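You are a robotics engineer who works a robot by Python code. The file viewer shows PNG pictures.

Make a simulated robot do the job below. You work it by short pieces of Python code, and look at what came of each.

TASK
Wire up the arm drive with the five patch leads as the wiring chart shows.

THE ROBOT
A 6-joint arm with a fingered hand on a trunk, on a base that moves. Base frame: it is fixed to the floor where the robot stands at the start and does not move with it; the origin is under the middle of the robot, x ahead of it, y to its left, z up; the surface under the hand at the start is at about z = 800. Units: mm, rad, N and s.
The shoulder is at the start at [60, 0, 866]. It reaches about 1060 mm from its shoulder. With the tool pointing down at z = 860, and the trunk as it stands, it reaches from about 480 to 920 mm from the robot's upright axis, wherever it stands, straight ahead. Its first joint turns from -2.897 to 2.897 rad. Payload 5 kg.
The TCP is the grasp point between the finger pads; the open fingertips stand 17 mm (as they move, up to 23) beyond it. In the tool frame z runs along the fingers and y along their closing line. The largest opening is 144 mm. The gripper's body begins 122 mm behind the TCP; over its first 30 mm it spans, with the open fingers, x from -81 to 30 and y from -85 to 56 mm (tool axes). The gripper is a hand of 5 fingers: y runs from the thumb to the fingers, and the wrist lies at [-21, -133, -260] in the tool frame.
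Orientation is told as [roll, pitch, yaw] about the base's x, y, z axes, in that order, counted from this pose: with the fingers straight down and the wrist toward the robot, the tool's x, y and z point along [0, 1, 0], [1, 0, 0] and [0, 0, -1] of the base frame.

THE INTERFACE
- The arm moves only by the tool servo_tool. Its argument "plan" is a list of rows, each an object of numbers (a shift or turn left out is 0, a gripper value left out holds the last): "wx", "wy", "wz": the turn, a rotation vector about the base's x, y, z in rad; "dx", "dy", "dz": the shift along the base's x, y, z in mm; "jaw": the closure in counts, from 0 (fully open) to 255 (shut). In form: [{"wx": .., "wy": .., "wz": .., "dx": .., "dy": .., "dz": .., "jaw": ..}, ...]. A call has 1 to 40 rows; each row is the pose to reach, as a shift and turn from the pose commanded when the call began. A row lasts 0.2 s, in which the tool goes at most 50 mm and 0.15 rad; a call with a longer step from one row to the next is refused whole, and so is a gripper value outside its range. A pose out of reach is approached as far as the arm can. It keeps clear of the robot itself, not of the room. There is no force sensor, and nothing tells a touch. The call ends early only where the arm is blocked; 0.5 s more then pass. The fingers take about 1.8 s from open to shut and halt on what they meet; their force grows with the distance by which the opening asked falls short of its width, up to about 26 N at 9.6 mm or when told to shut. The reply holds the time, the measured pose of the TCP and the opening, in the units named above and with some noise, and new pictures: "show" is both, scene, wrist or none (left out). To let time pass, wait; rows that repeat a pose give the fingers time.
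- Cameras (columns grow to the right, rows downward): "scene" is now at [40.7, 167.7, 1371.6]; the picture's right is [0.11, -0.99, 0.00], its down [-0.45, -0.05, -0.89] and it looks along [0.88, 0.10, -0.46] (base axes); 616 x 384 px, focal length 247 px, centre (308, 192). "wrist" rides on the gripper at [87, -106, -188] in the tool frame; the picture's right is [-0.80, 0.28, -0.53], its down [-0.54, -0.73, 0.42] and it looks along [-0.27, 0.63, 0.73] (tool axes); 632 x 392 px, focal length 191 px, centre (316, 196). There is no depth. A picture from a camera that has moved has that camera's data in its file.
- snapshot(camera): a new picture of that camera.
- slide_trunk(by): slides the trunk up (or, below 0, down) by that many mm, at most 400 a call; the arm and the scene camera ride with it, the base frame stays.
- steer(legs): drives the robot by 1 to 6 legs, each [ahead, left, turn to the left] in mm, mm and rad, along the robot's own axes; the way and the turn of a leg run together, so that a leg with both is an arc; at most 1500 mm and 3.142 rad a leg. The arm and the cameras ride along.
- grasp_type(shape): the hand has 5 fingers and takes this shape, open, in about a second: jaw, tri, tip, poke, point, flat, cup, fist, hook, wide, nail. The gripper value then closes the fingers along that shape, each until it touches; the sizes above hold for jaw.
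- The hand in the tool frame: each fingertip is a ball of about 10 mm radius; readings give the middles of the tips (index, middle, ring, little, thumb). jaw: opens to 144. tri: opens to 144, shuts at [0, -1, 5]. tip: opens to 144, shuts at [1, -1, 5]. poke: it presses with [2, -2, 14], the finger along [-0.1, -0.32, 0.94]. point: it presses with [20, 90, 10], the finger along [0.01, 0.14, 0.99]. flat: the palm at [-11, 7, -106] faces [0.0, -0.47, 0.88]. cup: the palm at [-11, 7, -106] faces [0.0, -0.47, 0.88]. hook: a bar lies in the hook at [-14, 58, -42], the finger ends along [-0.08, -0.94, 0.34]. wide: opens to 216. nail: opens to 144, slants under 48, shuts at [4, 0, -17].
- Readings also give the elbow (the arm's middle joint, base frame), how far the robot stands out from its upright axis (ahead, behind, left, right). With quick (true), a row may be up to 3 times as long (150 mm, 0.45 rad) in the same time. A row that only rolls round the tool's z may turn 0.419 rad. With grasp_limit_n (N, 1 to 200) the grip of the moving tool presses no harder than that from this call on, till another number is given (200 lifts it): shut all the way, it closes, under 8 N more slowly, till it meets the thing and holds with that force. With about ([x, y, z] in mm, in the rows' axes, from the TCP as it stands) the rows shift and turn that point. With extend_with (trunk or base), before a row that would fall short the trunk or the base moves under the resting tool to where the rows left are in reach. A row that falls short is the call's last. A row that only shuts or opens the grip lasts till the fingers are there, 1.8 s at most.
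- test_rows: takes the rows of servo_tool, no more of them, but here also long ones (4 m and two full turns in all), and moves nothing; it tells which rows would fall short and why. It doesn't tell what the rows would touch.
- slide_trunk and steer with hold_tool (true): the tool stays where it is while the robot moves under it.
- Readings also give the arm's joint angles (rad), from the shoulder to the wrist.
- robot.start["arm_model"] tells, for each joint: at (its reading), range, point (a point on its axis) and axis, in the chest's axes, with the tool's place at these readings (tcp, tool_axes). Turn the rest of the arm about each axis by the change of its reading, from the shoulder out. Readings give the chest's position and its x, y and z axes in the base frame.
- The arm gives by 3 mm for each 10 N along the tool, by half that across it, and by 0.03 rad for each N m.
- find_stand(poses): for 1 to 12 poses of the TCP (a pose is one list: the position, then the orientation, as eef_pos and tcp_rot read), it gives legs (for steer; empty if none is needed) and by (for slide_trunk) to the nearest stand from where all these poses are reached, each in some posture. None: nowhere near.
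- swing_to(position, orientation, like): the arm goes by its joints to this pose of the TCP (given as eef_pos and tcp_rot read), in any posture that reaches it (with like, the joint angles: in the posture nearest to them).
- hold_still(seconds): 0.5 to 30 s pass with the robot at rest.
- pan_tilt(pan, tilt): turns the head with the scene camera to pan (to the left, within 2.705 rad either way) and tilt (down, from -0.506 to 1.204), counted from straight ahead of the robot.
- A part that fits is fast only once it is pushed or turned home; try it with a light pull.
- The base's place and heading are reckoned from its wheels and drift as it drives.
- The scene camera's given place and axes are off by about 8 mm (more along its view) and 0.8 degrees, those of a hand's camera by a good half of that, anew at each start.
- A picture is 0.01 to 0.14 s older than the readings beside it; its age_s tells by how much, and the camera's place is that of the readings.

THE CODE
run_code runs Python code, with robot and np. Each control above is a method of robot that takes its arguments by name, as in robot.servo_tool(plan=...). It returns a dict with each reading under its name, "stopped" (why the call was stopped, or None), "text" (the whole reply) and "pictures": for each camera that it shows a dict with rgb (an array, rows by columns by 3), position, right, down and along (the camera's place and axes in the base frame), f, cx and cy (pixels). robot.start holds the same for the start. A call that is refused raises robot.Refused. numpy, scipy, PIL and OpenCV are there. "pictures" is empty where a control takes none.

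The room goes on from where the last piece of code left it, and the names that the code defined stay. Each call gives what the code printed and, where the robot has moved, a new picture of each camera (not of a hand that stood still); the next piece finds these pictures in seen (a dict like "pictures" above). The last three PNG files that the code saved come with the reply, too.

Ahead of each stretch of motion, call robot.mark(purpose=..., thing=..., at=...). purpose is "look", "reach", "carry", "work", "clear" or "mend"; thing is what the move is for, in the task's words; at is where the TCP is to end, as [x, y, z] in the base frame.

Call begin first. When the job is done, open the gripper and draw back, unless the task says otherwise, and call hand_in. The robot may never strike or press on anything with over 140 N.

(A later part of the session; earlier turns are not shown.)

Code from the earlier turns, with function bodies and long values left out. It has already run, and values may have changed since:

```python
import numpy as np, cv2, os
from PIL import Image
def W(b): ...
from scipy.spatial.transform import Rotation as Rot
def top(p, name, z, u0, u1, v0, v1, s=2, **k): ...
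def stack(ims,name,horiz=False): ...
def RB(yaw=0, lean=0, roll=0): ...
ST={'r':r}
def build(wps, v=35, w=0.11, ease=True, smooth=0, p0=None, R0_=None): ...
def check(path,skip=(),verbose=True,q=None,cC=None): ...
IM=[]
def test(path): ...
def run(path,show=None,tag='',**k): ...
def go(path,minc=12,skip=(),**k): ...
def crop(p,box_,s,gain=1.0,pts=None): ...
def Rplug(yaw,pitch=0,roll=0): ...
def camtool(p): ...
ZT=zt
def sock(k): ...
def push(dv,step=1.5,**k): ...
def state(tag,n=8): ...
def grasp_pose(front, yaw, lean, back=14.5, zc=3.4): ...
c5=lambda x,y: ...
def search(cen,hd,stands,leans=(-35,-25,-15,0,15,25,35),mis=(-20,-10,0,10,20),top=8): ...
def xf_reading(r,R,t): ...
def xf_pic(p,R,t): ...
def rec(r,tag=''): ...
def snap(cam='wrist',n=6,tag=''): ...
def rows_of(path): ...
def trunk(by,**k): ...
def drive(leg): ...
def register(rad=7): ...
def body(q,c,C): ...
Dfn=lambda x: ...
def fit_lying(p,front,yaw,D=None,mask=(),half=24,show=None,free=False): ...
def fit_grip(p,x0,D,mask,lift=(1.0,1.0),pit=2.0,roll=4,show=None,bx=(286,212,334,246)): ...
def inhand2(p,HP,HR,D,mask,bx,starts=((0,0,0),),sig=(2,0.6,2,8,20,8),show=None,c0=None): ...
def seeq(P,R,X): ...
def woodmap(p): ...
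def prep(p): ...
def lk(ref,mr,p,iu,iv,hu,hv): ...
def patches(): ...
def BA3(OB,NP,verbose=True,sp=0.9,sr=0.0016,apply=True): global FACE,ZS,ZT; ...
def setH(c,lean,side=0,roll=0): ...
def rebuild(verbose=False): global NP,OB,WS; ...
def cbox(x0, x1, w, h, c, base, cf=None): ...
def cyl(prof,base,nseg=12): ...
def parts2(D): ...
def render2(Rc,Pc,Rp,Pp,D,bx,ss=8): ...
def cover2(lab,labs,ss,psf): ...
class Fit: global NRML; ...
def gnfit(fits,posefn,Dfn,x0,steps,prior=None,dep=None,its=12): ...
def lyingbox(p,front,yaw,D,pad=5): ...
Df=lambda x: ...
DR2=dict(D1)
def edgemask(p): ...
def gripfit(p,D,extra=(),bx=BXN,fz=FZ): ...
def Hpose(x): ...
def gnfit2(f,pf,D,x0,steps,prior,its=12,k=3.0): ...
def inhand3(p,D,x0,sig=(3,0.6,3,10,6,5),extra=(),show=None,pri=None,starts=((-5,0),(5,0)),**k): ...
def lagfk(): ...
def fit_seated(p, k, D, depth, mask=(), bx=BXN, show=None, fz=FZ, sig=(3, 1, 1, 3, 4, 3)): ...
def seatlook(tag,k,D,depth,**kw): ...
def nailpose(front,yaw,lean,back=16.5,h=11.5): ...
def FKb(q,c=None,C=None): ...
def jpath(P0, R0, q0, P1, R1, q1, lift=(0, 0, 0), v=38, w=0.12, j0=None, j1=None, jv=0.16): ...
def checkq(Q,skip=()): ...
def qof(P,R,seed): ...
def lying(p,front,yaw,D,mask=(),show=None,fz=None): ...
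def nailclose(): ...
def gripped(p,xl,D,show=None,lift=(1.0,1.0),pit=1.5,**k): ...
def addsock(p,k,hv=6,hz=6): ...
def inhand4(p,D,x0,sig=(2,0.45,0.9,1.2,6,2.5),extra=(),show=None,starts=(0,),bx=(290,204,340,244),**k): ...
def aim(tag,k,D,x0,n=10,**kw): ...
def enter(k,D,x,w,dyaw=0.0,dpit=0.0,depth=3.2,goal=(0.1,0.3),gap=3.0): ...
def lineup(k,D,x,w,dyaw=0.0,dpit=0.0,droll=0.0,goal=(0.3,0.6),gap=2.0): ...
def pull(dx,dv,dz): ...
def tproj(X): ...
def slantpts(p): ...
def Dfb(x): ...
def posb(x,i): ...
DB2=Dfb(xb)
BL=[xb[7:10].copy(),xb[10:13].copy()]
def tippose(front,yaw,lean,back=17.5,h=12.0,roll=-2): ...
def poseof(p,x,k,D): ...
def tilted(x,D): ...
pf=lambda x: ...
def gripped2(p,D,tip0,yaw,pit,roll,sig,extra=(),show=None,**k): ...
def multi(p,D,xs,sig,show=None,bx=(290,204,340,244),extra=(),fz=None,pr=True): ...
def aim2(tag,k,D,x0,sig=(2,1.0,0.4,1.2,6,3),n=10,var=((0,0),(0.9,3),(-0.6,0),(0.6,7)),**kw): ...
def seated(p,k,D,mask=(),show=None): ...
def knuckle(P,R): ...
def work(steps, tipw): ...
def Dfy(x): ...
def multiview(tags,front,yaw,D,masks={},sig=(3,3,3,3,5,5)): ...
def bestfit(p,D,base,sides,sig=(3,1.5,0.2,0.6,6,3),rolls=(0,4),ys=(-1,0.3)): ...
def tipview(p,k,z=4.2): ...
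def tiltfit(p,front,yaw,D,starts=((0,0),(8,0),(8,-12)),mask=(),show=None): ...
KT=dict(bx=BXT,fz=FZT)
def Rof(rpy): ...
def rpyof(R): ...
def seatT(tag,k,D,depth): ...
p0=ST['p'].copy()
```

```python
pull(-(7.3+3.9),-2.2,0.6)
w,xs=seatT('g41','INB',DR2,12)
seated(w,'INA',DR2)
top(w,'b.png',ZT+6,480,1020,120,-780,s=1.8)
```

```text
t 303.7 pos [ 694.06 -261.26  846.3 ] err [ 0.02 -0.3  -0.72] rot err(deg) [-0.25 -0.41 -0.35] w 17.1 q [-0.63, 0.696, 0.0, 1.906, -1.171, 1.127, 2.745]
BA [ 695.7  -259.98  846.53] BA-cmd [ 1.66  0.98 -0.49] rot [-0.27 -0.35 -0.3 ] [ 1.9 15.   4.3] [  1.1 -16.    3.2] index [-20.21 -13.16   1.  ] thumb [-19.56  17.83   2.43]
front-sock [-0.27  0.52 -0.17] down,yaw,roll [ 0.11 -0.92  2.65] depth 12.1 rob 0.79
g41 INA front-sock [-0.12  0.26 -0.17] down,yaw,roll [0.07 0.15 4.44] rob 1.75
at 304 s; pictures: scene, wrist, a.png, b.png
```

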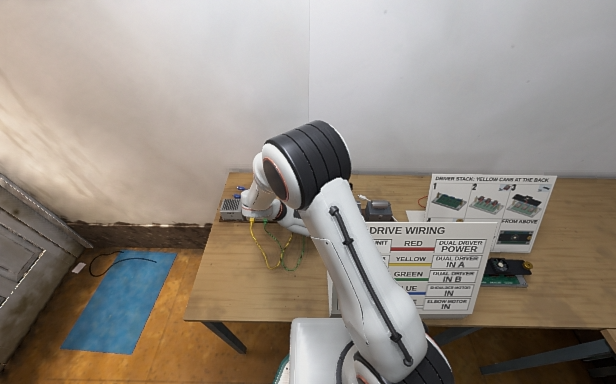

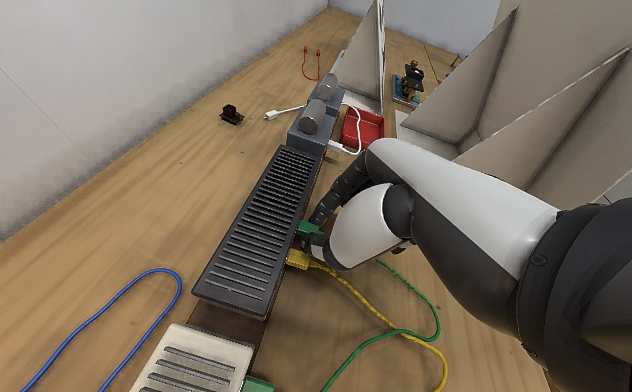

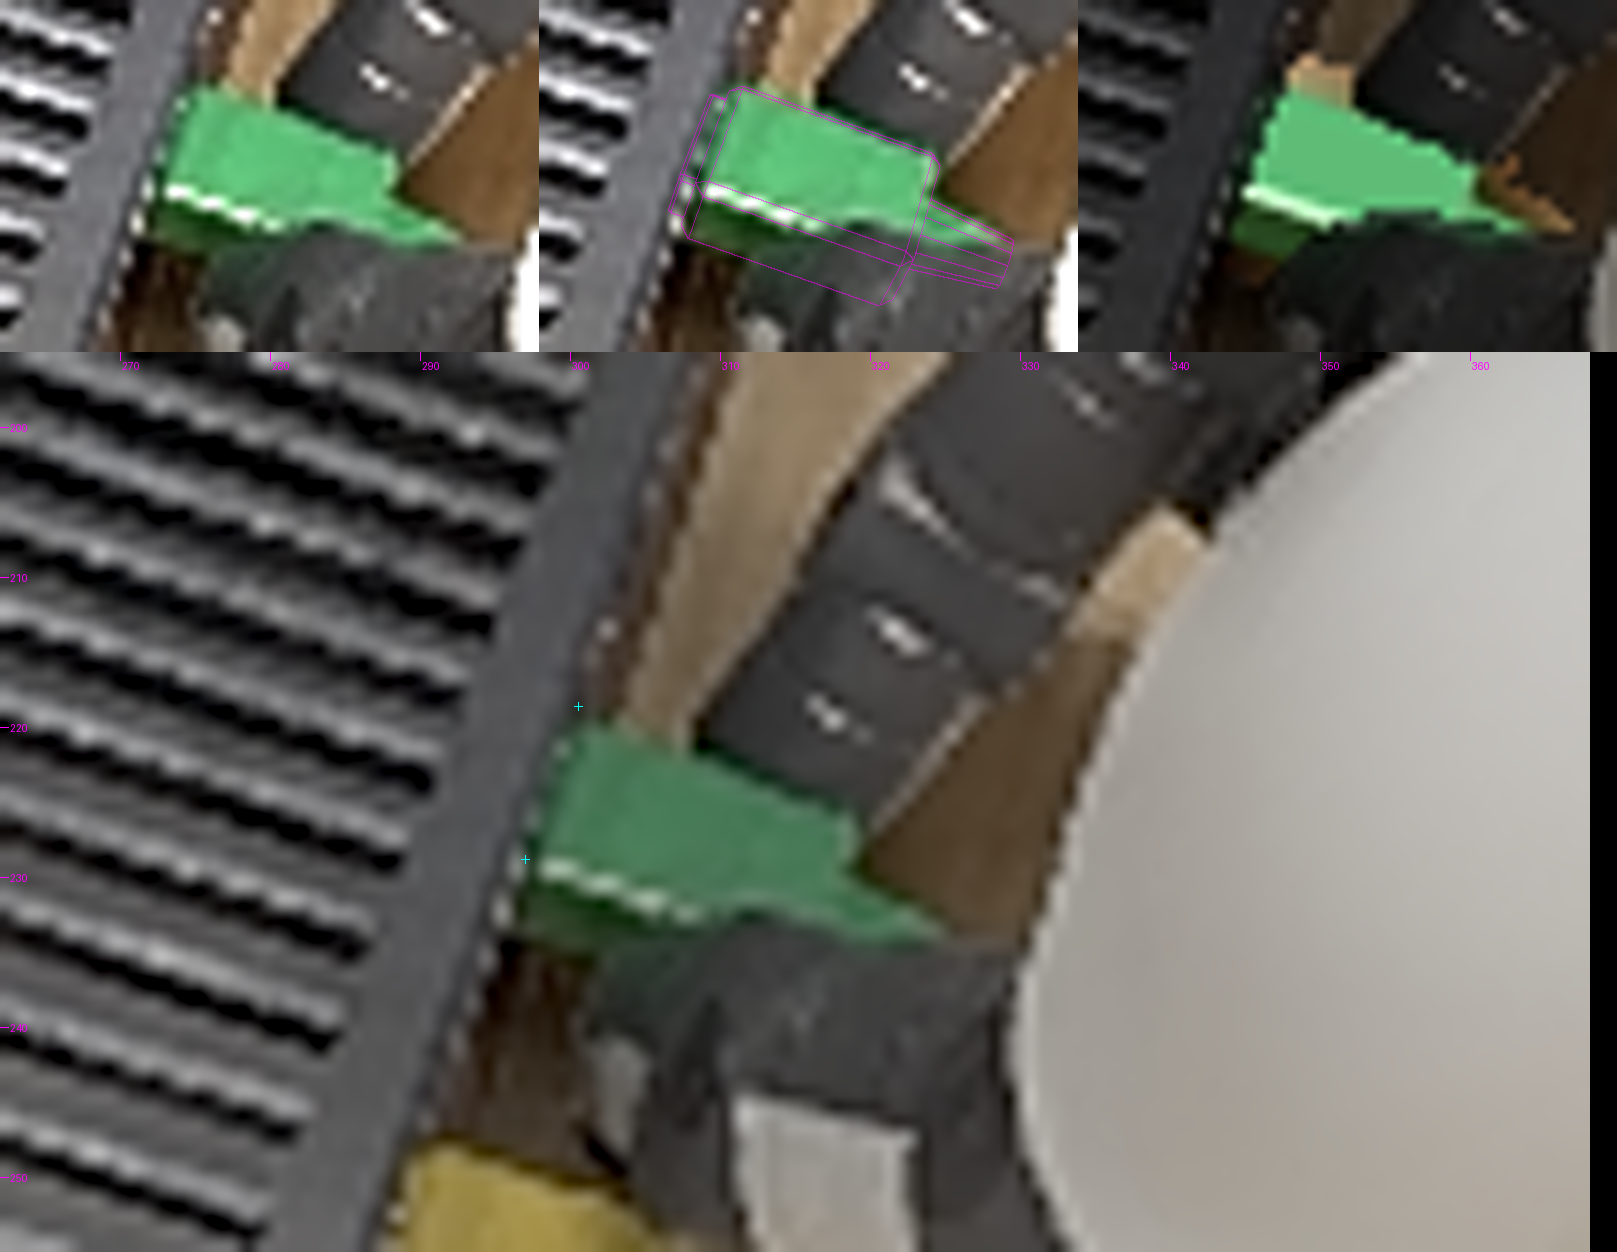

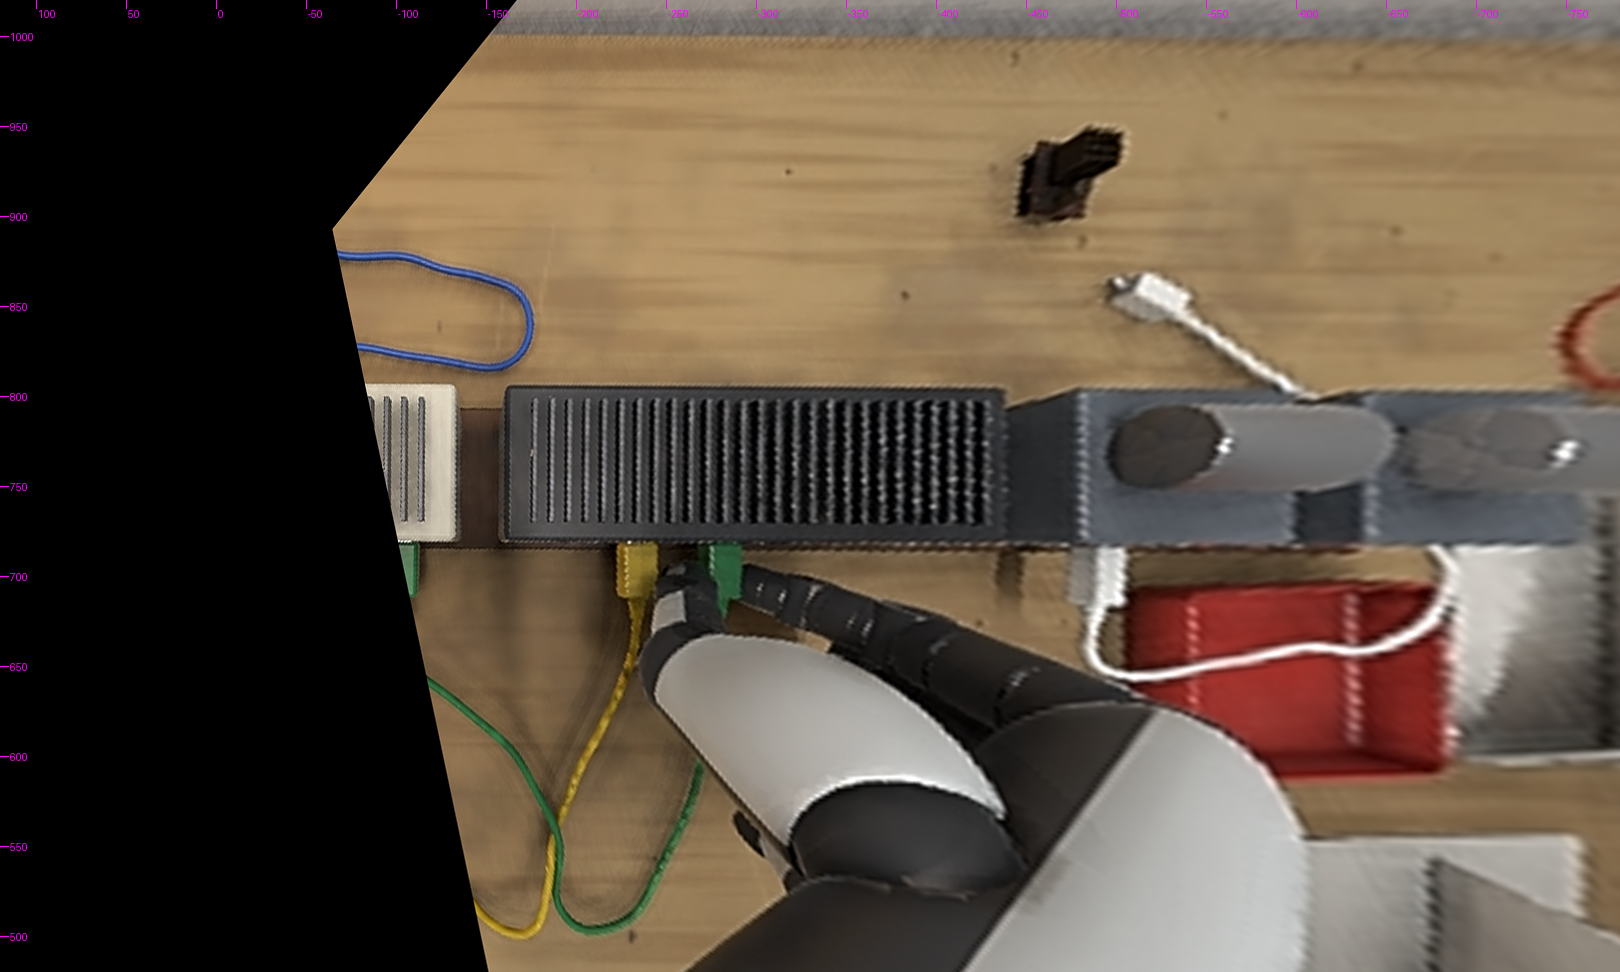

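```python
print([(i,p['tag']) for i,p in enumerate(IM) if p['cam']=='wrist'])
print(DB2,BL)
sh=[]
for t in ['g20','g22','g26']:
    p=[q for q in IM if q['tag']==t][-1]
    try: lying(p,[901.8,44.9],81,DB2,show=sh if t=='g26' else None);lying(p,[854.4,53.1],80,DB2,show=sh if t=='g26' else None)
    except Exception as e: print(t,e)
stack(sh,'a.png')
```

```text
[(0, 'prechart'), (2, 'grip'), (4, 'test'), (6, 'lift'), (8, 'set'), (10, 'set'), (12, 'set'), (14, 'set'), (16, 'over'), (18, 'driver'), (19, 'driver2'), (20, 'whiteB'), (21, 'whiteB_down'), (22, 'whiteB_grip'), (23, 'whiteB_lift'), (24, 'whiteB_hover'), (26, 'whiteB_near'), (27, 'whiteB_in1'), (28, 'whiteB_in2'), (29, 'whiteB_back'), (30, 'whiteB_in3'), (32, 'whiteB_in4'), (33, 'whiteB_in5'), (35, 'whiteB_in6'), (37, 'whiteB_in7'), (39, 'whiteB_in8'), (41, 'whiteB_pull'), (42, 'whiteB_done'), (44, 'whiteA'), (46, 'stand1'), (47, 'yellow1'), (49, 'yellow2'), (50, 'yellow3'), (51, 'yellow4'), (52, 'yellow5'), (53, 'yellow6'), (54, 'yellow7'), (55, 'yellow8'), (56, 'yellow9'), (57, 'yellow10'), (58, 'yellow11'), (59, 'yellow12'), (61, 'yellow13'), (64, 'yellow14'), (66, 'yellow15'), (68, 'yellowA_near'), (69, 'yellowA_in1'), (70, 'yellowA_back'), (71, 'yellowA_near2'), (72, 'yellowA_near3'), (73, 'yellowA_in2'), (74, 'yellowA_in3'), (75, 'yellowA_in4'), (76, 'yellowA_in5'), (77, 'yellowA_regrip'), (78, 'yellowA_in6'), (79, 'yellowA_in7'), (80, 'yellowA_in8'), (81, 'yellowA_in9'), (82, 'yellowA_pull'), (84, 'yellowB1'), (85, 'yellowB2'), (86, 'yellowB_grip'), (87, 'yellowB_near'), (88, 'yellowB_in1'), (89, 'yellowB_back'), (90, 'yellowB_near2'), (91, 'yellowB_in2'), (92, 'yellowB_in3'), (93, 'yellowB_regrip'), (94, 'yellowB_in4'), (95, 'yellowB_in5'), (96, 'yellowB_in6'), (97, 'yellowB_pull'), (100, 'pre_release'),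 (101, 'greenA_hover'), (102, 'greenA_down'), (103, 'greenA_grip'), (104, 'greenA_lift'), (105, 'greenA_near'), (106, 'greenA_near2'), (107, 'greenA_in1'), (108, 'greenA_in2'), (109, 'greenA_back'), (110, 'greenA_near3'), (111, 'green_drag'), (112, 'green_drag2'), (113, 'greenA_hover2'), (115, 'greenA_down2'), (116, 'greenA_grip2'), (117, 'greenA_lift2'), (118, 'greenA_near4'), (119, 'greenA_near5'), (120, 'greenA_near6'), (121, 'greenA_in3'), (122, 'greenA_in4'), (123, 'greenA_near7'), (124, 'greenA_in5'), (125, 'greenA_near8'), (126, 'greenA_in6'), (127, 'greenA_in7'), (128, 'greenA_put'), (129, 'greenA_hover3'), (130, 'greenA_down3'), (131, 'greenA_grip3'), (132, 'greenA_near9'), (133, 'greenA_near10'), (134, 'g20'), (135, 'g21'), (136, 'g22'), (137, 'g23'), (138, 'g24'), (139, 'g25'), (140, 'g26'), (141, 'g30'), (142, 'g31'), (143, 'g32'), (144, 'g33'), (145, 'g34'), (146, 'g35'), (147, 'g36'), (148, 'g37'), (149, 'g38'), (150, 'g39'), (151, 'g40'), (152, 'g41')]
{'L': 27.8737, 'W': 13.2692, 'H': 10.4389, 'c': 0.979, 'nl': 10.0, 'nr': 2.6589, 'nf': 1.3, 'bl': 9.0, 'b0': 3.9, 'b1': 2.8} [array([901.8 ,  44.87,  81.27]), array([854.4 ,  53.07,  80.32])]
lying [901.67  45.14  81.05] rob 1.26
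lying [854.39  53.39  80.42] rob 1.22
lying [901.72  45.07  81.06] rob 1.20
lying [854.5   53.31  80.45] rob 1.02
lying [901.78  45.12  80.57] rob 1.30
lying [854.26  53.52  80.55] rob 1.10
at 304 s; pictures: none, as the robot has not moved
```

```python
ims=[]
for i in (21,22,23,26,30,33,37,41):
    p=IM[i];tp,tR=camtool(p);ft=np.array(p['r']['fingertips']);print(p['tag'],'TCP',tp,'cmd',p['cmd'][0],Rot.from_matrix(tR@np.diag([1,-1,-1.])).as_euler('ZXY',degrees=True),ft[0],ft[4],'h',(tp+tR@ft[0])[2]-ZT,(tp+tR@ft[4])[2]-ZT,p['r']['width'])
    ims.append(crop(p,(275,200,345,260),7,1.1))
stack(ims[:4],'a1.png',horiz=True);stack(ims[4:],'a2.png',horiz=True);stack([Image.open('a1.png'),Image.open('a2.png')],'a.png');import os;os.remove('a1.png');os.remove('a2.png')
print(sock('mE'))
```

```text
whiteB_down TCP [ 869.75 -573.63  816.94] cmd [ 871.  -573.7  814.5] [89.78 -0.36 -4.16] [ 1.9 22.   5.5] [ -0.2 -22.1   4.1] h 11.681085362622753 12.648032263674963 26.2
whiteB_grip TCP [ 870.81 -573.47  816.16] cmd [ 871.5 -573.9  816.6] [89.81 -0.4  -4.16] [ 2.3 14.6  4.4] [  1.  -14.9   1.9] h 11.989649687718497 14.180484606378059 19.0
whiteB_lift TCP [ 871.07 -561.18  846.6 ] cmd [ 871.5 -561.9  846.6] [89.8  -0.43 -4.1 ] [ 2.3 14.6  4.4] [  1.  -14.9   1.9] h 42.4339754958354 44.6121483919685 18.3
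whiteB_near TCP [ 691.19 -439.19  852.29] cmd [ 690.73 -440.51  853.09] [-3.52 -0.55 -4.87] [ 2.3 14.6  4.4] [  1.  -14.9   1.9] h 48.18754589159266 50.28687059021115 18.6
whiteB_in3 TCP [ 693.24 -440.59  847.62] cmd [ 696.23 -442.21  847.99] [-3.63 -0.58 -4.83] [ 2.3 14.6  4.4] [ -0.3 -14.3   1.9] h 43.52287887845944 45.50220119290839 17.9
whiteB_in5 TCP [ 698.96 -439.82  852.41] cmd [ 703.3 -440.5  852.5] [-3.7  -0.55 -4.62] [ 2.3 14.6  4.4] [ -0.3 -14.3   1.9] h 48.29291351091979 50.299060345273915 17.9
whiteB_in7 TCP [ 702.48 -439.99  851.38] cmd [ 706.3 -441.8  851. ] [-3.65 -0.54 -4.65] [ 2.3 14.6  4.4] [ -0.3 -14.3   1.9] h 47.26892681148911 49.27856210785035 17.9
whiteB_pull TCP [ 700.72 -439.51  850.79] cmd [ 698.5 -441.3  850.7] [-3.35 -0.55 -5.1 ] [ 2.3 14.6  4.4] [  2.7 -13.8   2.1] h 46.702172712894026 48.75560703562746 17.9
[ 717.16 -441.6   841.82]
at 304 s; pictures: a.png
```

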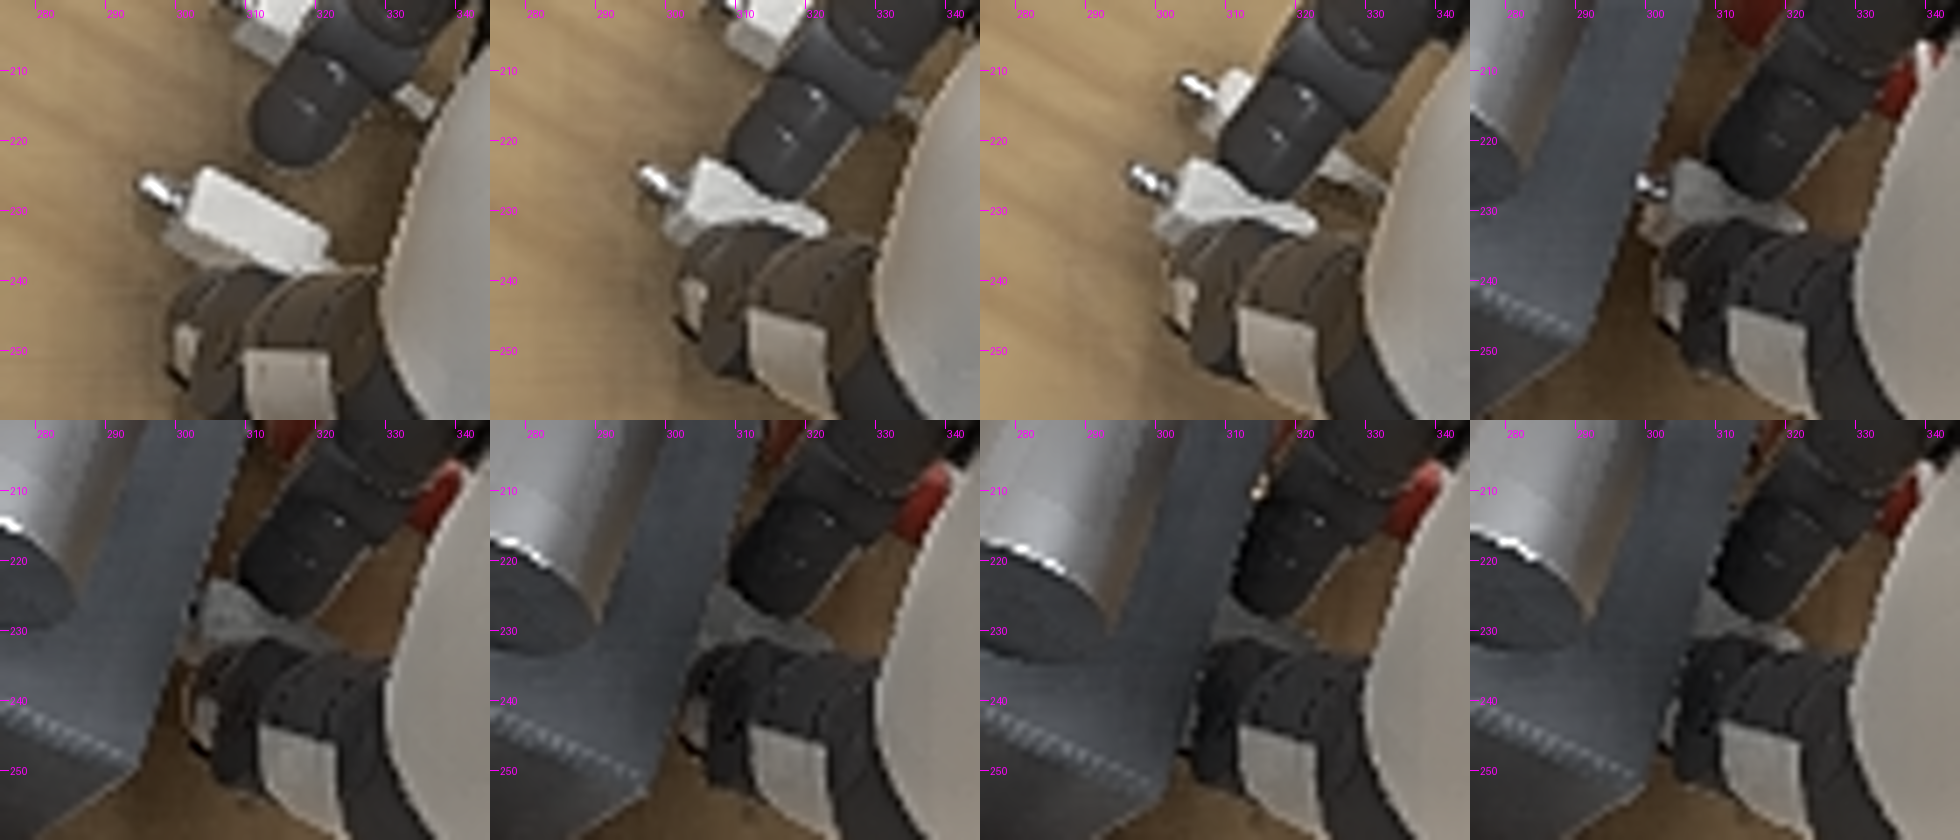

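```python
BL[0]=np.array([901.7,45.1,81.0]);BL[1]=np.array([854.4,53.4,80.5])
Pg,Rg=tippose(BL[0][:2],BL[0][2],-16,back=16.0,h=12.0,roll=-1)
p0=ST['p'].copy();Rn=ST['R'].copy()
path=build([(p0+[0,-1,28],Rn,222,14),(p0+[12,4,75],Rn,215),(np.array([800,-130,950.]),RB(40,-18,0),208),(Pg+[-10,-15,100],Rg,202),(Pg+[0,0,45],Rg,202,22)],smooth=1)
q,_,_=check(path);print(test(path)[:60])
q,_,_=check(build([(Pg,Rg,202)],p0=path[-1][0],R0_=Rg),q=q)
lift=build([(Pg+[0,0,15],Rg,255,7),(Pg+[0,-15,70],Rg,255,20),(np.array([915,-60,1100.]),RB(70,-16,0),255),(np.array([925,-150,1290.]),RB(55,-16,0),255)],smooth=1,p0=Pg,R0_=Rg)
q,_,_=check(lift,q=q)
lay=build([(np.array([925,-185,1240.]),RB(45,-16,0),255),(np.array([800,-215,1130.]),RB(15,-16,0),255),(np.array([680,-255,1020.]),RB(0,-16,0),255),(np.array([650,-295,900.]),RB(0,-16,0),255),(np.array([675,-302,852.]),RB(-3,-16,0),255)],smooth=1,p0=lift[-1][0],R0_=lift[-1][1])
q,_,_=check(lay,q=q)
```

```text
rows 21 maxdq 0.18 qend [-0.59  1.04  0.    1.17 -0.93  0.42  1.43] bad [] {'dev': (15, 'hand', 0), 'wall': (49, 'hand', 20)}
every row is in reach
fingertips at the last pose, as now be
rows 2 maxdq 0.06 qend [-0.59  1.13  0.    1.14 -1.02  0.39  1.55] bad [] {'wall': (49, 'hand', 0), 'dev': (43, 'hand', 1)}
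rows 19 maxdq 0.10 qend [-0.44  0.61  0.    0.83 -0.86  1.39  0.82] bad [] {'dev': (45, 'hand', 0), 'wall': (35, 'hand', 16)}
rows 19 maxdq 0.15 qend [-0.57  0.64  0.    1.99 -1.16  1.11  2.67] bad [] {'wall': (37, 'hand', 0), 'dev': (33, 'hand', 18), 'mot': (55, 'hand', 18)}
at 304 s; pictures: scene, wrist
```

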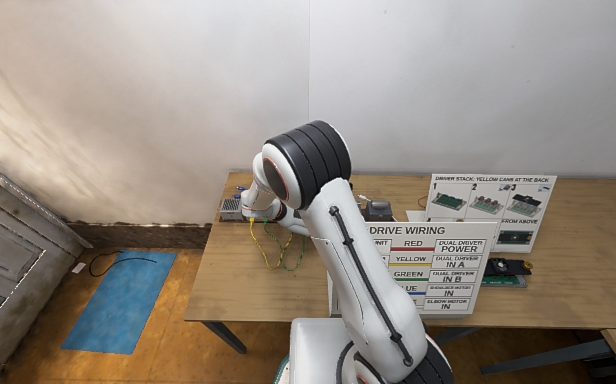

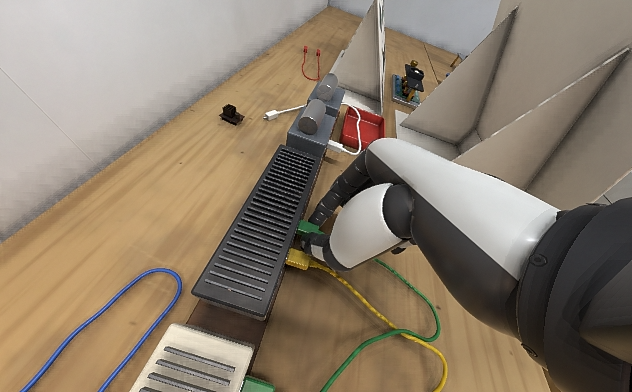

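```python
robot.mark(purpose='clear',thing='green lead plug in DUAL DRIVER IN B',at=W(p0+[0,0,28]).tolist())
run([(p0,Rn,221)])
robot.mark(purpose='reach',thing='blue lead, first plug',at=W(Pg).tolist())
path=build([(p0+[0,-1,28],Rn,221,14),(p0+[12,4,75],Rn,215),(np.array([800,-130,950.]),RB(40,-18,0),208),(Pg+[-10,-15,100],Rg,202),(Pg+[0,0,40],Rg,202,22)],smooth=1)
go(path,minc=10)
w=snap('wrist',8,'b1');rebuild();tp,tR=camtool(w);print('BA-cmd',tp-ST['p'],ST['r']['width'],ST['r']['fingertips'])
sh=[];b1=lying(w,BL[0][:2],81,DB2,show=sh,mask=[[(297,240),(340,236),(340,270),(297,270)]])
stack(sh+[crop(w,(200,150,420,300),7,1.2)],'a.png')
```

```text
t 304.4 pos [ 693.64 -260.28  846.9 ] err [-0.4   0.68 -0.12] rot err(deg) [-0.18 -0.35 -0.12] w 20.4 q [-0.63, 0.696, 0.0, 1.908, -1.171, 1.126, 2.747]
rows 22 maxdq 0.18 qend [-0.59  1.05  0.    1.17 -0.94  0.42  1.45] bad [] {'dev': (15, 'hand', 0), 'wall': (49, 'hand', 21)}
t 309.3 pos [897.6   27.29 855.4 ] err [-1.36  0.88 -0.93] rot err(deg) [ 0.14 -0.11 -0.21] w 29.6 q [-0.593, 1.045, 0.0, 1.183, -0.963, 0.412, 1.482]
BA-cmd [-0.48 -0.41 -1.75] 29.6 [[0.1, 24.1, 6.0], [-11.9, -5.1, -67.0], [-36.2, -9.6, -77.9], [-52.0, -11.9, -88.0], [0.0, -25.6, 3.5]]
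lying [901.51  44.37  78.4 ] rob 1.04
at 309 s; pictures: scene, wrist, a.png
```

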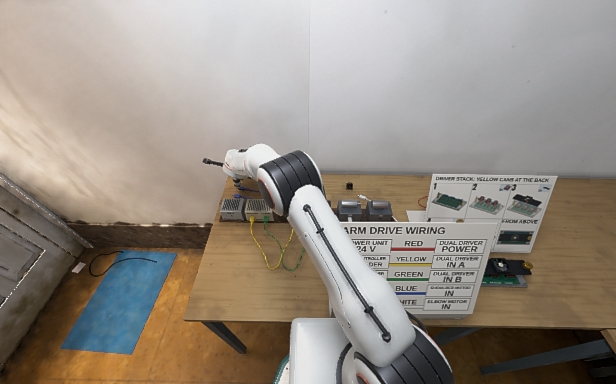

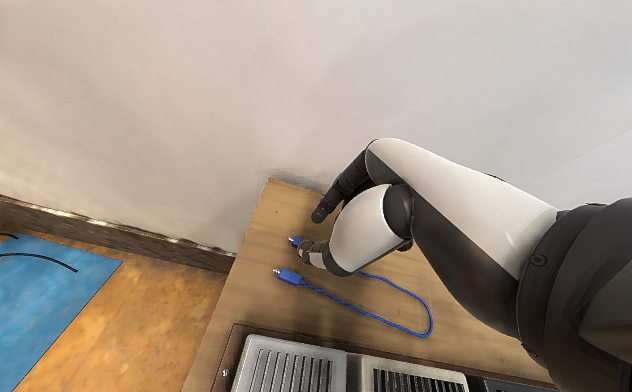

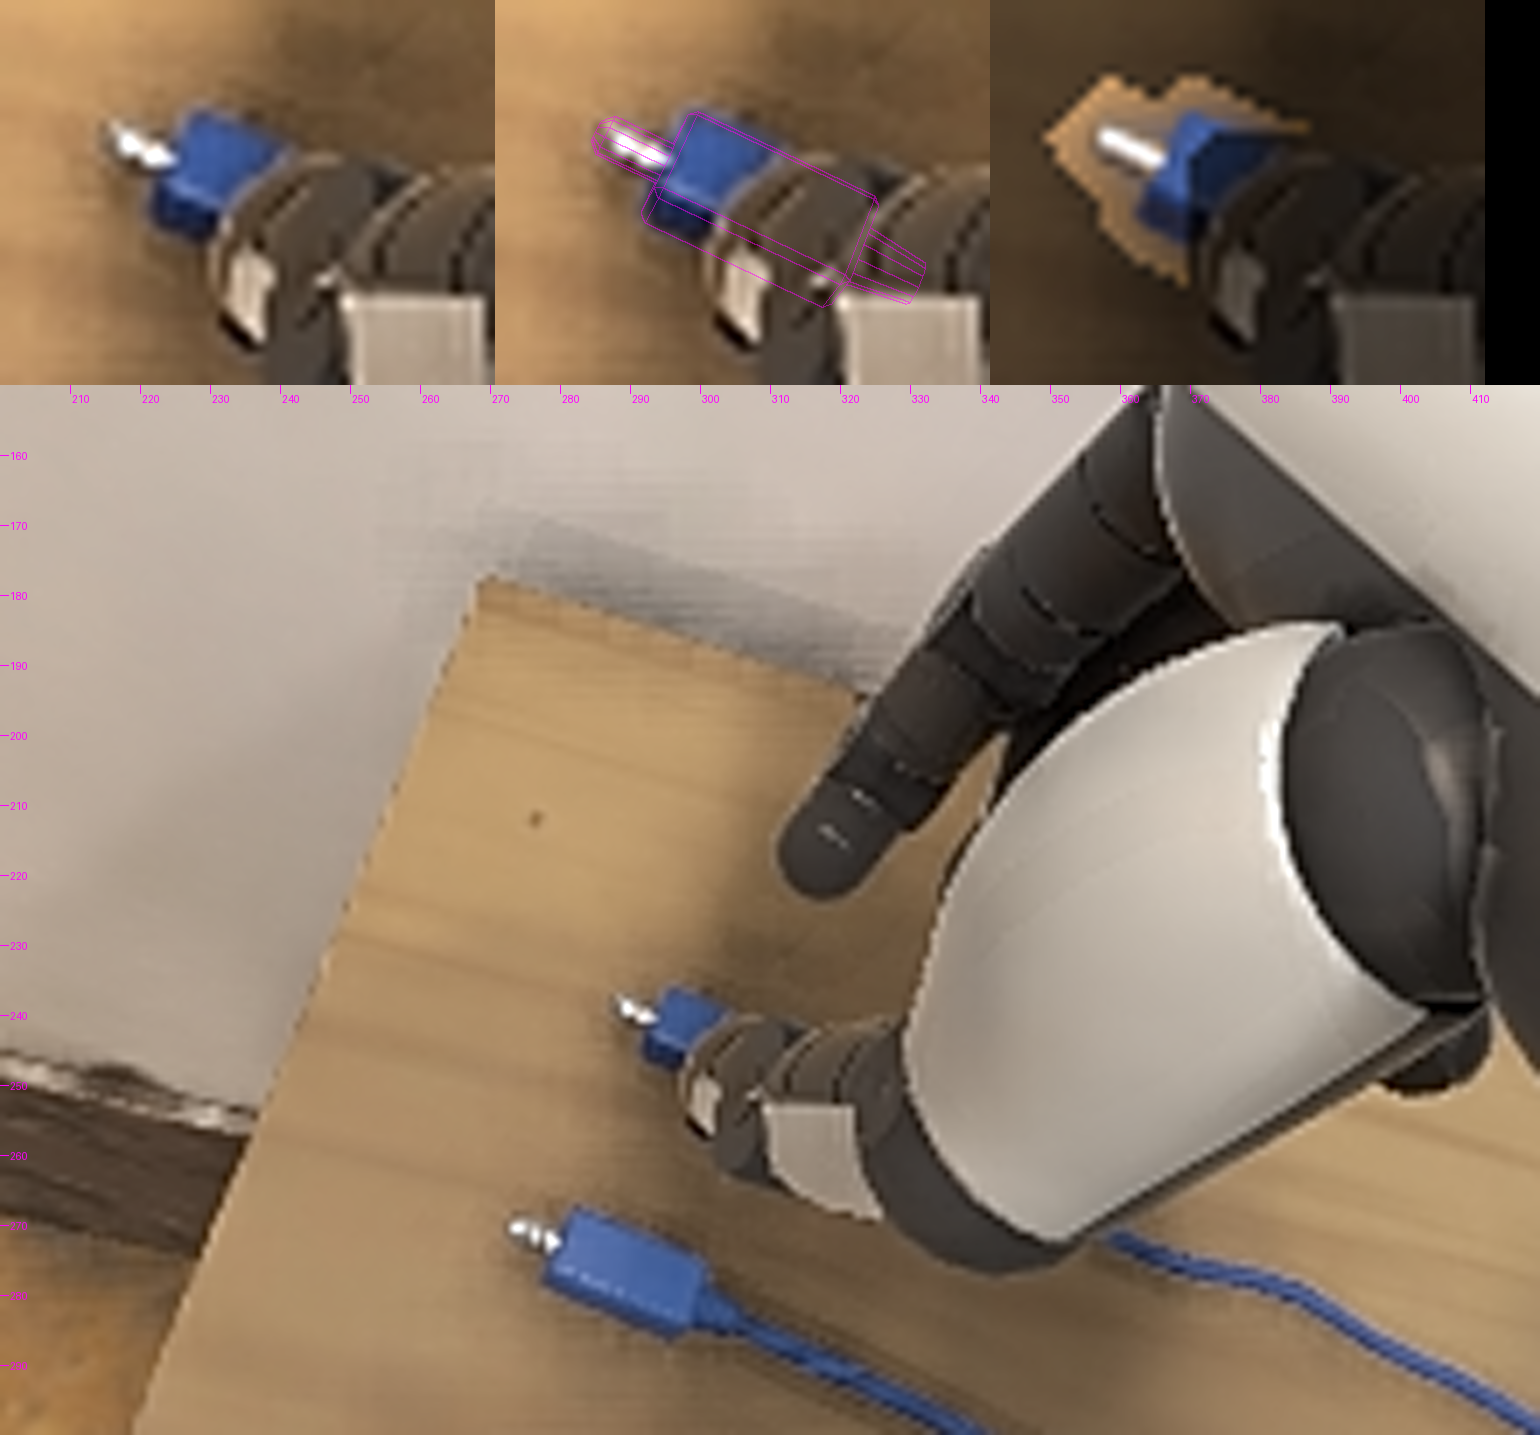

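```python
Pg,Rg=tippose([901.6,44.8],80.8,-16,back=16.0,h=12.0,roll=-1)
Pc_=Pg+[0.5,0.3,0.2]
run(build([(Pc_+[0,0,10],Rg,204,16),(Pc_,Rg,208,6)],ease=False))
w=snap('wrist',8,'b2');rebuild();tp,tR=camtool(w);ft=np.array(ST['r']['fingertips']);print('BA-Pg',tp-Pg,'tips z',(tp+tR@ft[0])[2]-ZT,(tp+tR@ft[4])[2]-ZT)
sh=[];xin=gripped2(w,DB2,np.array([901.6,44.8,ZT+6.2])+Rplug(80.8)[:,0]*10,80.8,0,0,(2,2,0.3,0.5,4,1),show=sh,**KT)
stack(sh+[crop(w,(262,195,368,265),15,1.4)],'a.png')
```

```text
t 310.5 pos [898.6   25.45 817.6 ] err [-0.71 -0.97  1.07] rot err(deg) [ 0.14 -0.11 -0.01] w 26.1 q [-0.592, 1.115, 0.0, 1.154, -1.042, 0.38, 1.583]
BA-Pg [-0.13 -0.66  0.98] tips z 14.136996541773442 14.149412134741624
tip [903.07  54.68 806.22] pitch,yaw,roll [-0.06 77.07  0.  ] in hand [  3.23  -2.06  12.48 -16.29   3.74   1.25] tip in tool [25.26 -0.56 18.92] rob 1.06 [1.8, 18.0, 4.2] [0.7, -20.2, 3.0]
at 310 s; pictures: scene, wrist, a.png
```

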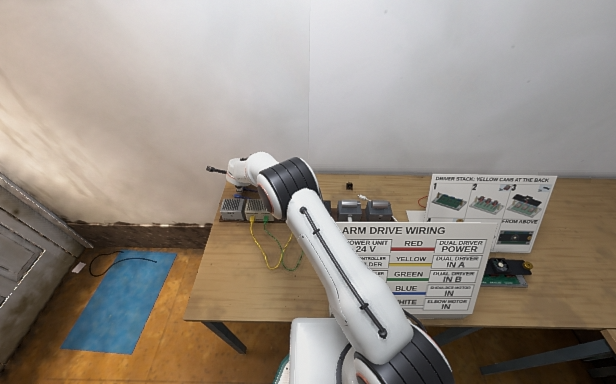

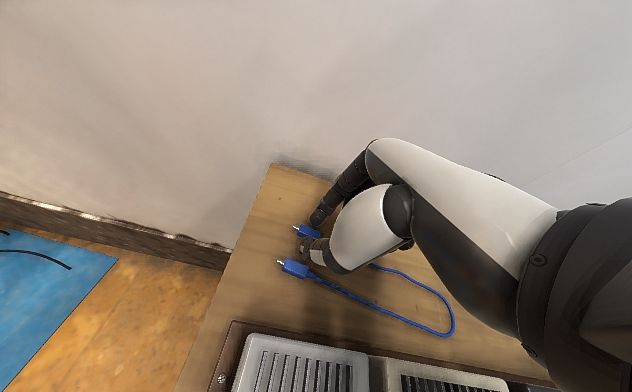

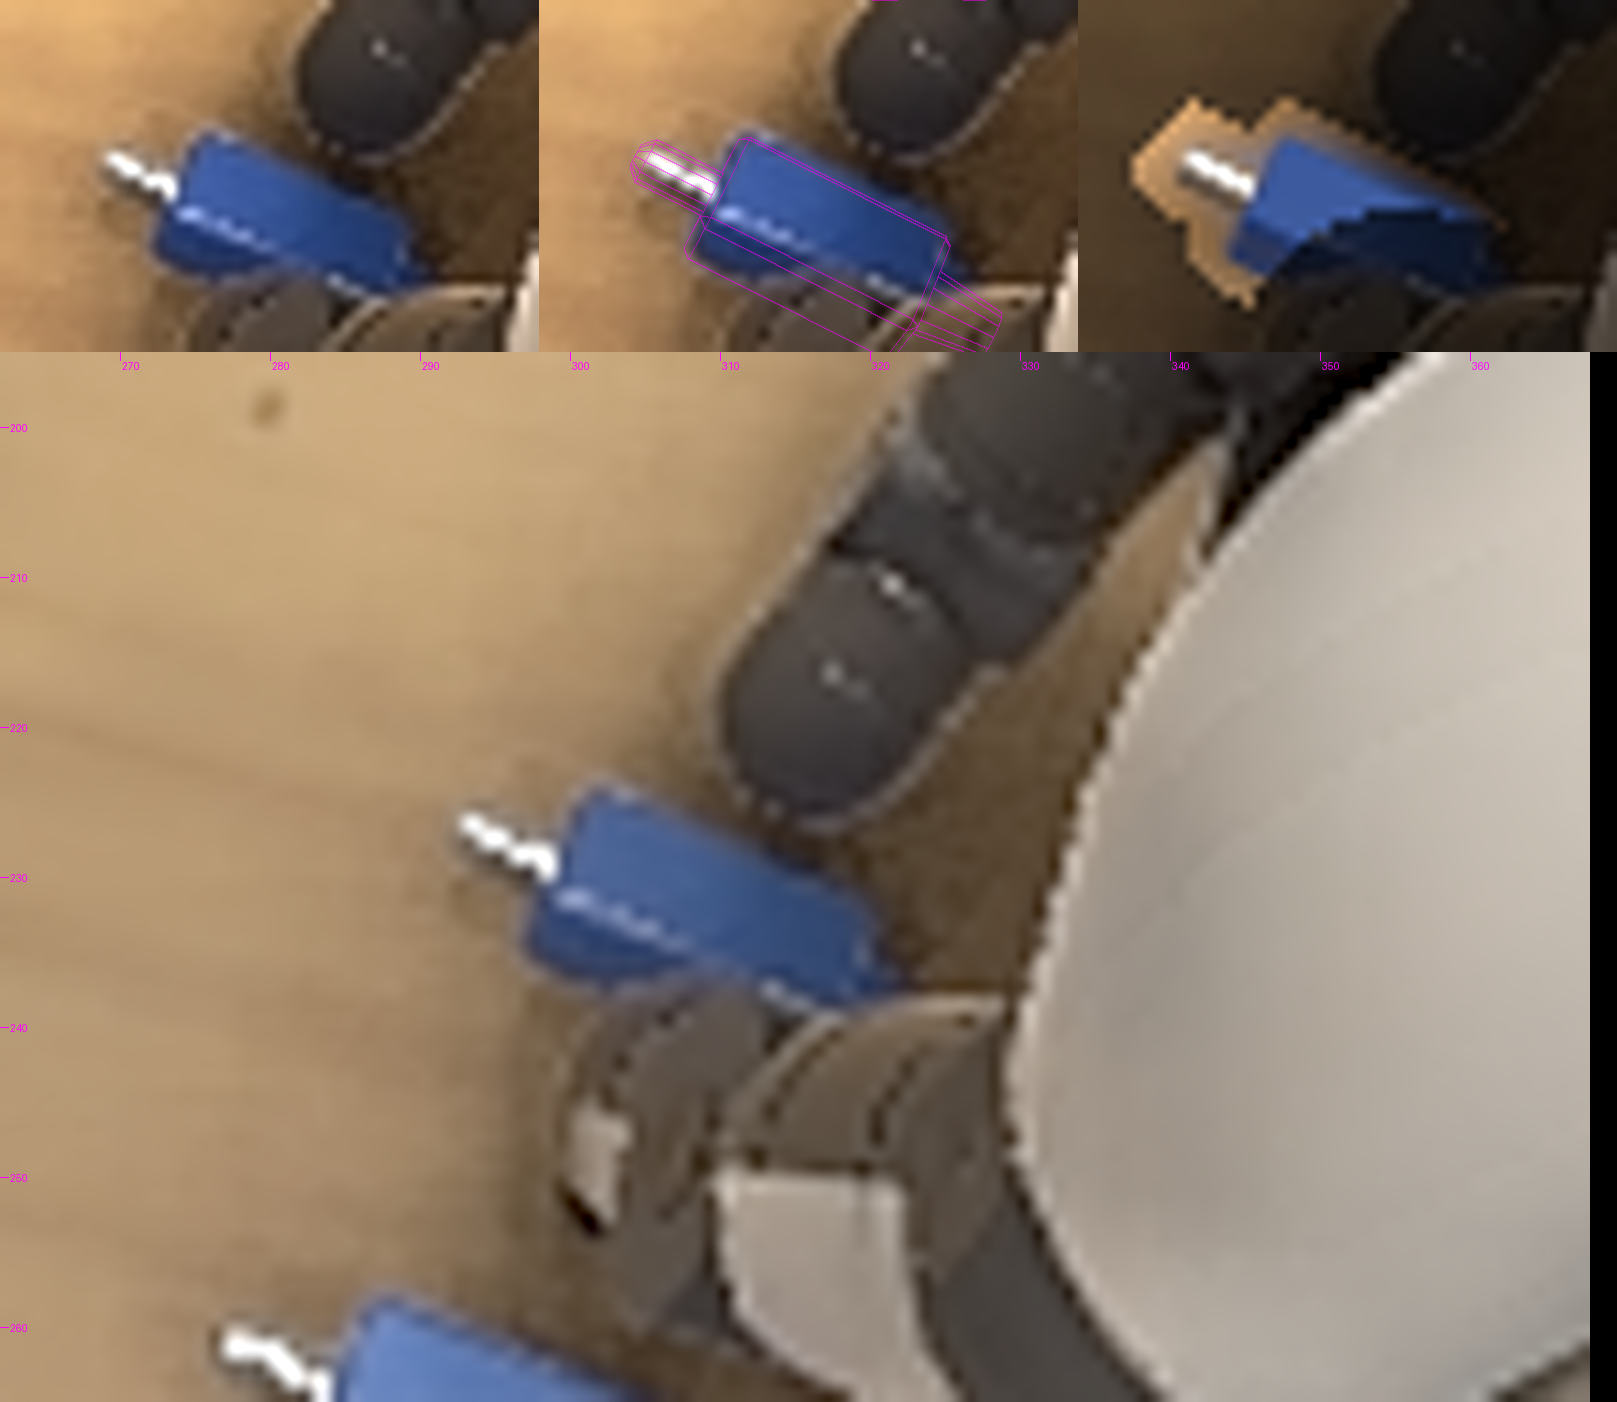

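```python
run([(ST['p']+[-0.5,0,-1.4],ST['R'],208),(ST['p']+[-0.8,0,-2.8],ST['R'],208)])
w=snap('wrist',8,'b3');rebuild();tp,tR=camtool(w);ft=np.array(ST['r']['fingertips']);print('BA-Pg',tp-Pg,'BA-cmd',tp-ST['p'],'tips z',(tp+tR@ft[0])[2]-ZT,(tp+tR@ft[4])[2]-ZT)
sh=[];xin=gripped2(w,DB2,np.array([901.6,44.8,ZT+6.2])+Rplug(80.8)[:,0]*10,80.8,0,0,(2,2,0.3,0.5,4,1),show=sh,**KT)
stack(sh+[crop(w,(262,195,368,265),15,1.4)],'a.png')
```

```text
t 311.4 pos [898.1   27.36 817.8 ] err [-0.4   0.94  4.07] rot err(deg) [ 0.48 -0.17 -0.  ] w 25.5 q [-0.592, 1.117, 0.0, 1.15, -1.042, 0.38, 1.583]
BA-Pg [ 1.16 -0.63  1.37] BA-cmd [ 1.46 -0.93  3.97] tips z 12.261247394949919 13.692250613422175
tip [903.21  54.82 806.23] pitch,yaw,roll [ 0.08 78.99  0.6 ] in hand [  3.01  -2.46  12.75 -16.48   1.74   1.85] tip in tool [25.05 -1.76 19.28] rob 1.29 [0.1, 23.3, 6.2] [0.9, -22.7, 3.9]
at 311 s; pictures: scene, wrist, a.png
```

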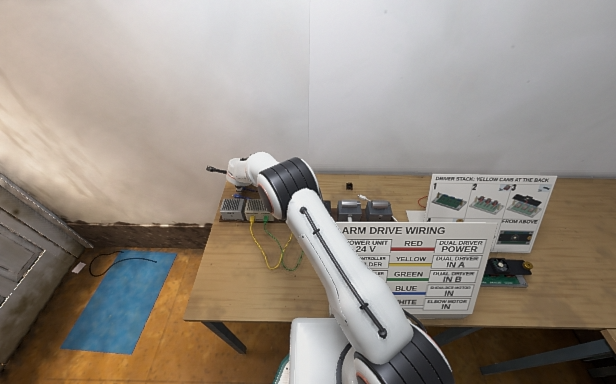

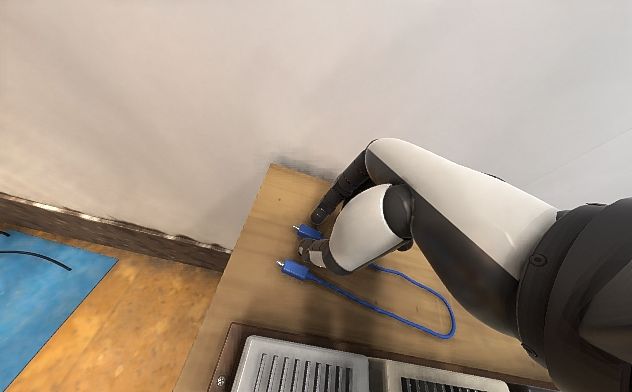

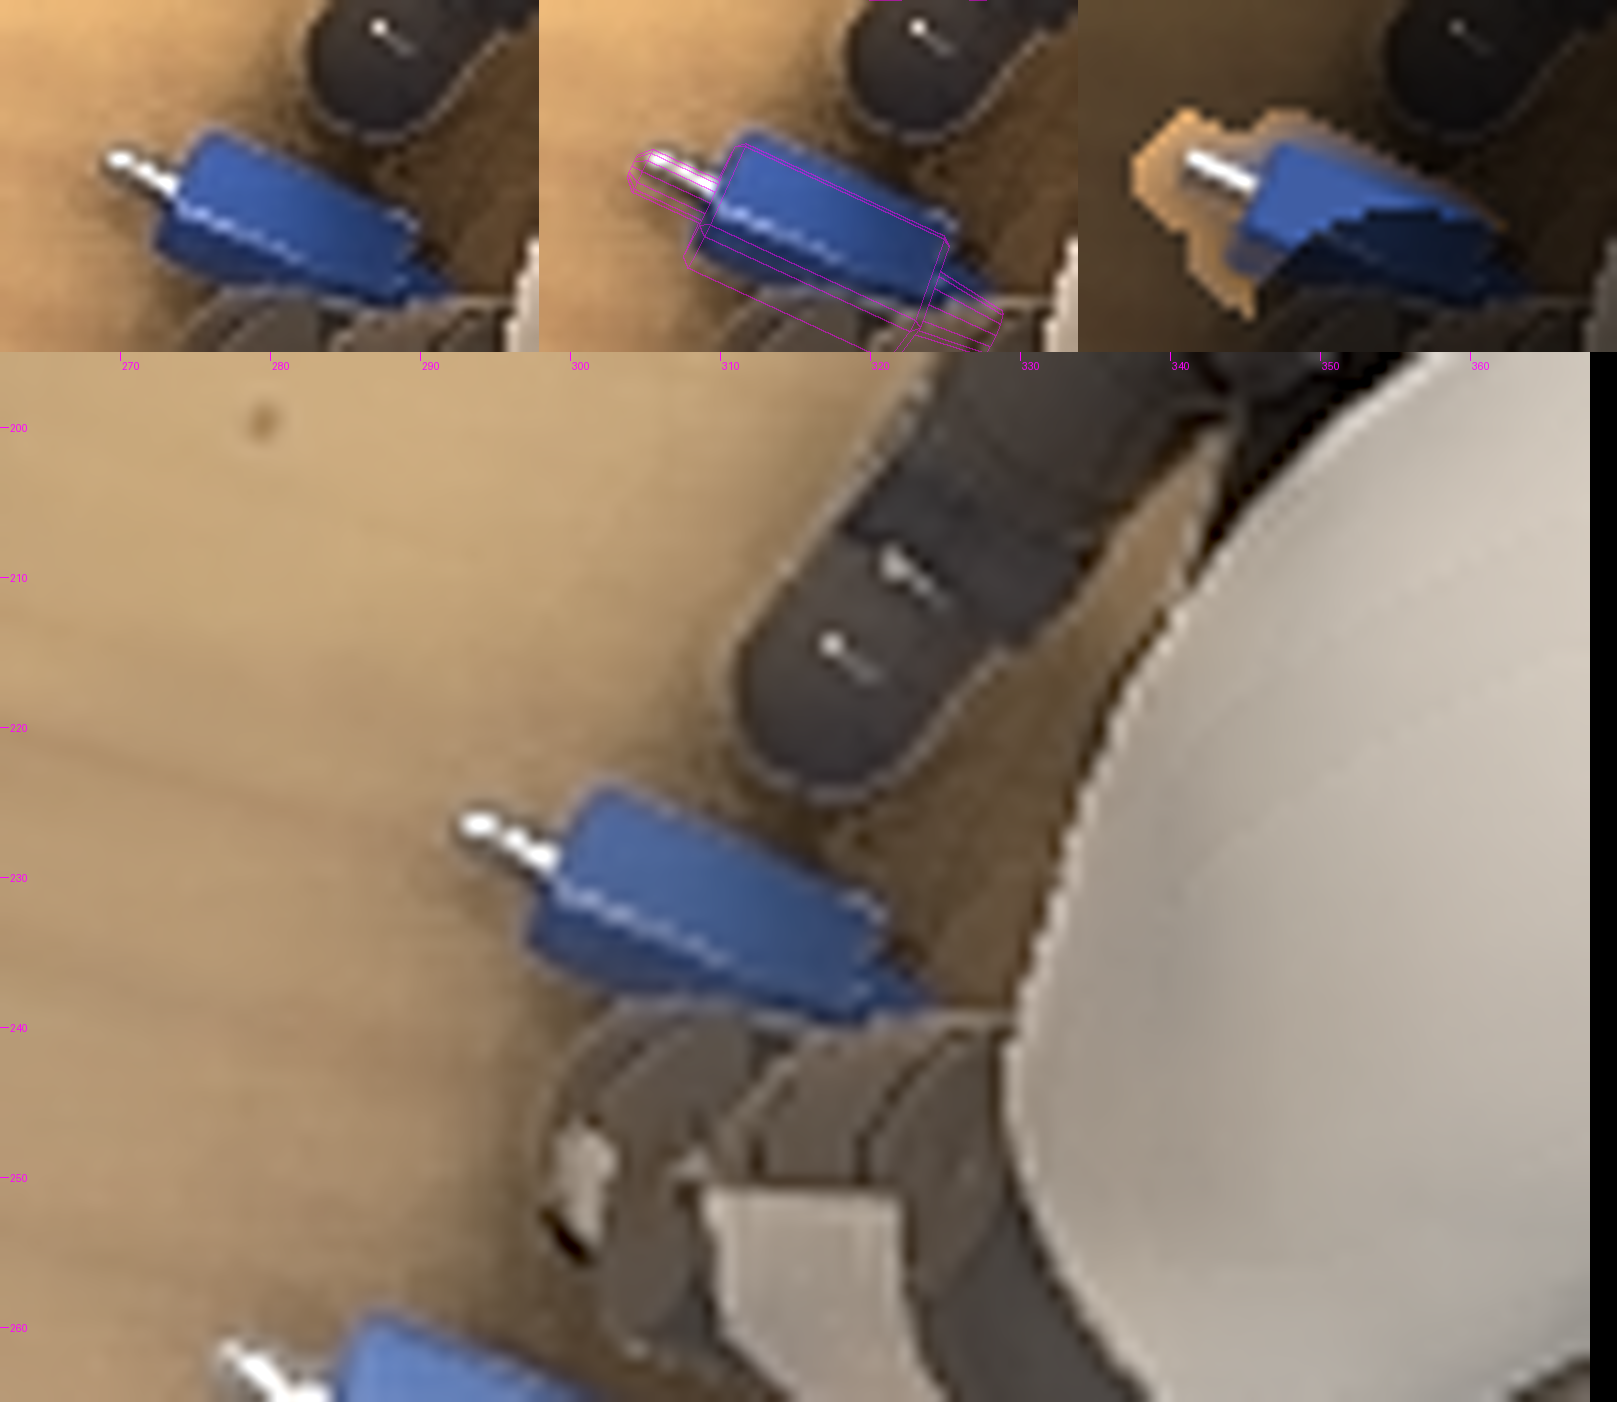

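```python
p=ST['p']+np.array([0,0,2.8])
run([(p,ST['R'],208),(p,ST['R'],255)],grasp_limit_n=6);run([(p,ST['R'],255)]*2,grasp_limit_n=200)
w=snap('wrist',8,'b4');rebuild();tp,tR=camtool(w);ft=np.array(ST['r']['fingertips']);print('BA-Pg',tp-Pg,'BA-cmd',tp-ST['p'],'tips z',(tp+tR@ft[0])[2]-ZT,(tp+tR@ft[4])[2]-ZT,ft[0],ft[4])
stack([crop(IM[-2],(280,205,340,255),15,1.3),crop(w,(280,205,340,255),15,1.3)],'a.png',horiz=True)
```

```text
t 313.1 pos [896.83  25.24 819.2 ] err [-1.67 -1.18  2.67] rot err(deg) [ 0.27 -0.02  0.05] w 5.9 q [-0.592, 1.115, 0.0, 1.152, -1.028, 0.382, 1.571]
t 313.9 pos [897.04  25.03 818.8 ] err [-1.46 -1.39  2.27] rot err(deg) [ 0.2  -0.12  0.05] w 5.7 q [-0.592, 1.115, 0.0, 1.154, -1.035, 0.382, 1.576]
BA-Pg [-0.17 -0.68  1.37] BA-cmd [ 0.13 -0.98  1.17] tips z 12.536656132102848 13.20005931307378 [2.5 9.9 6.3] [  0.6 -16.5   4.5]
at 314 s; pictures: scene, wrist, a.png
```

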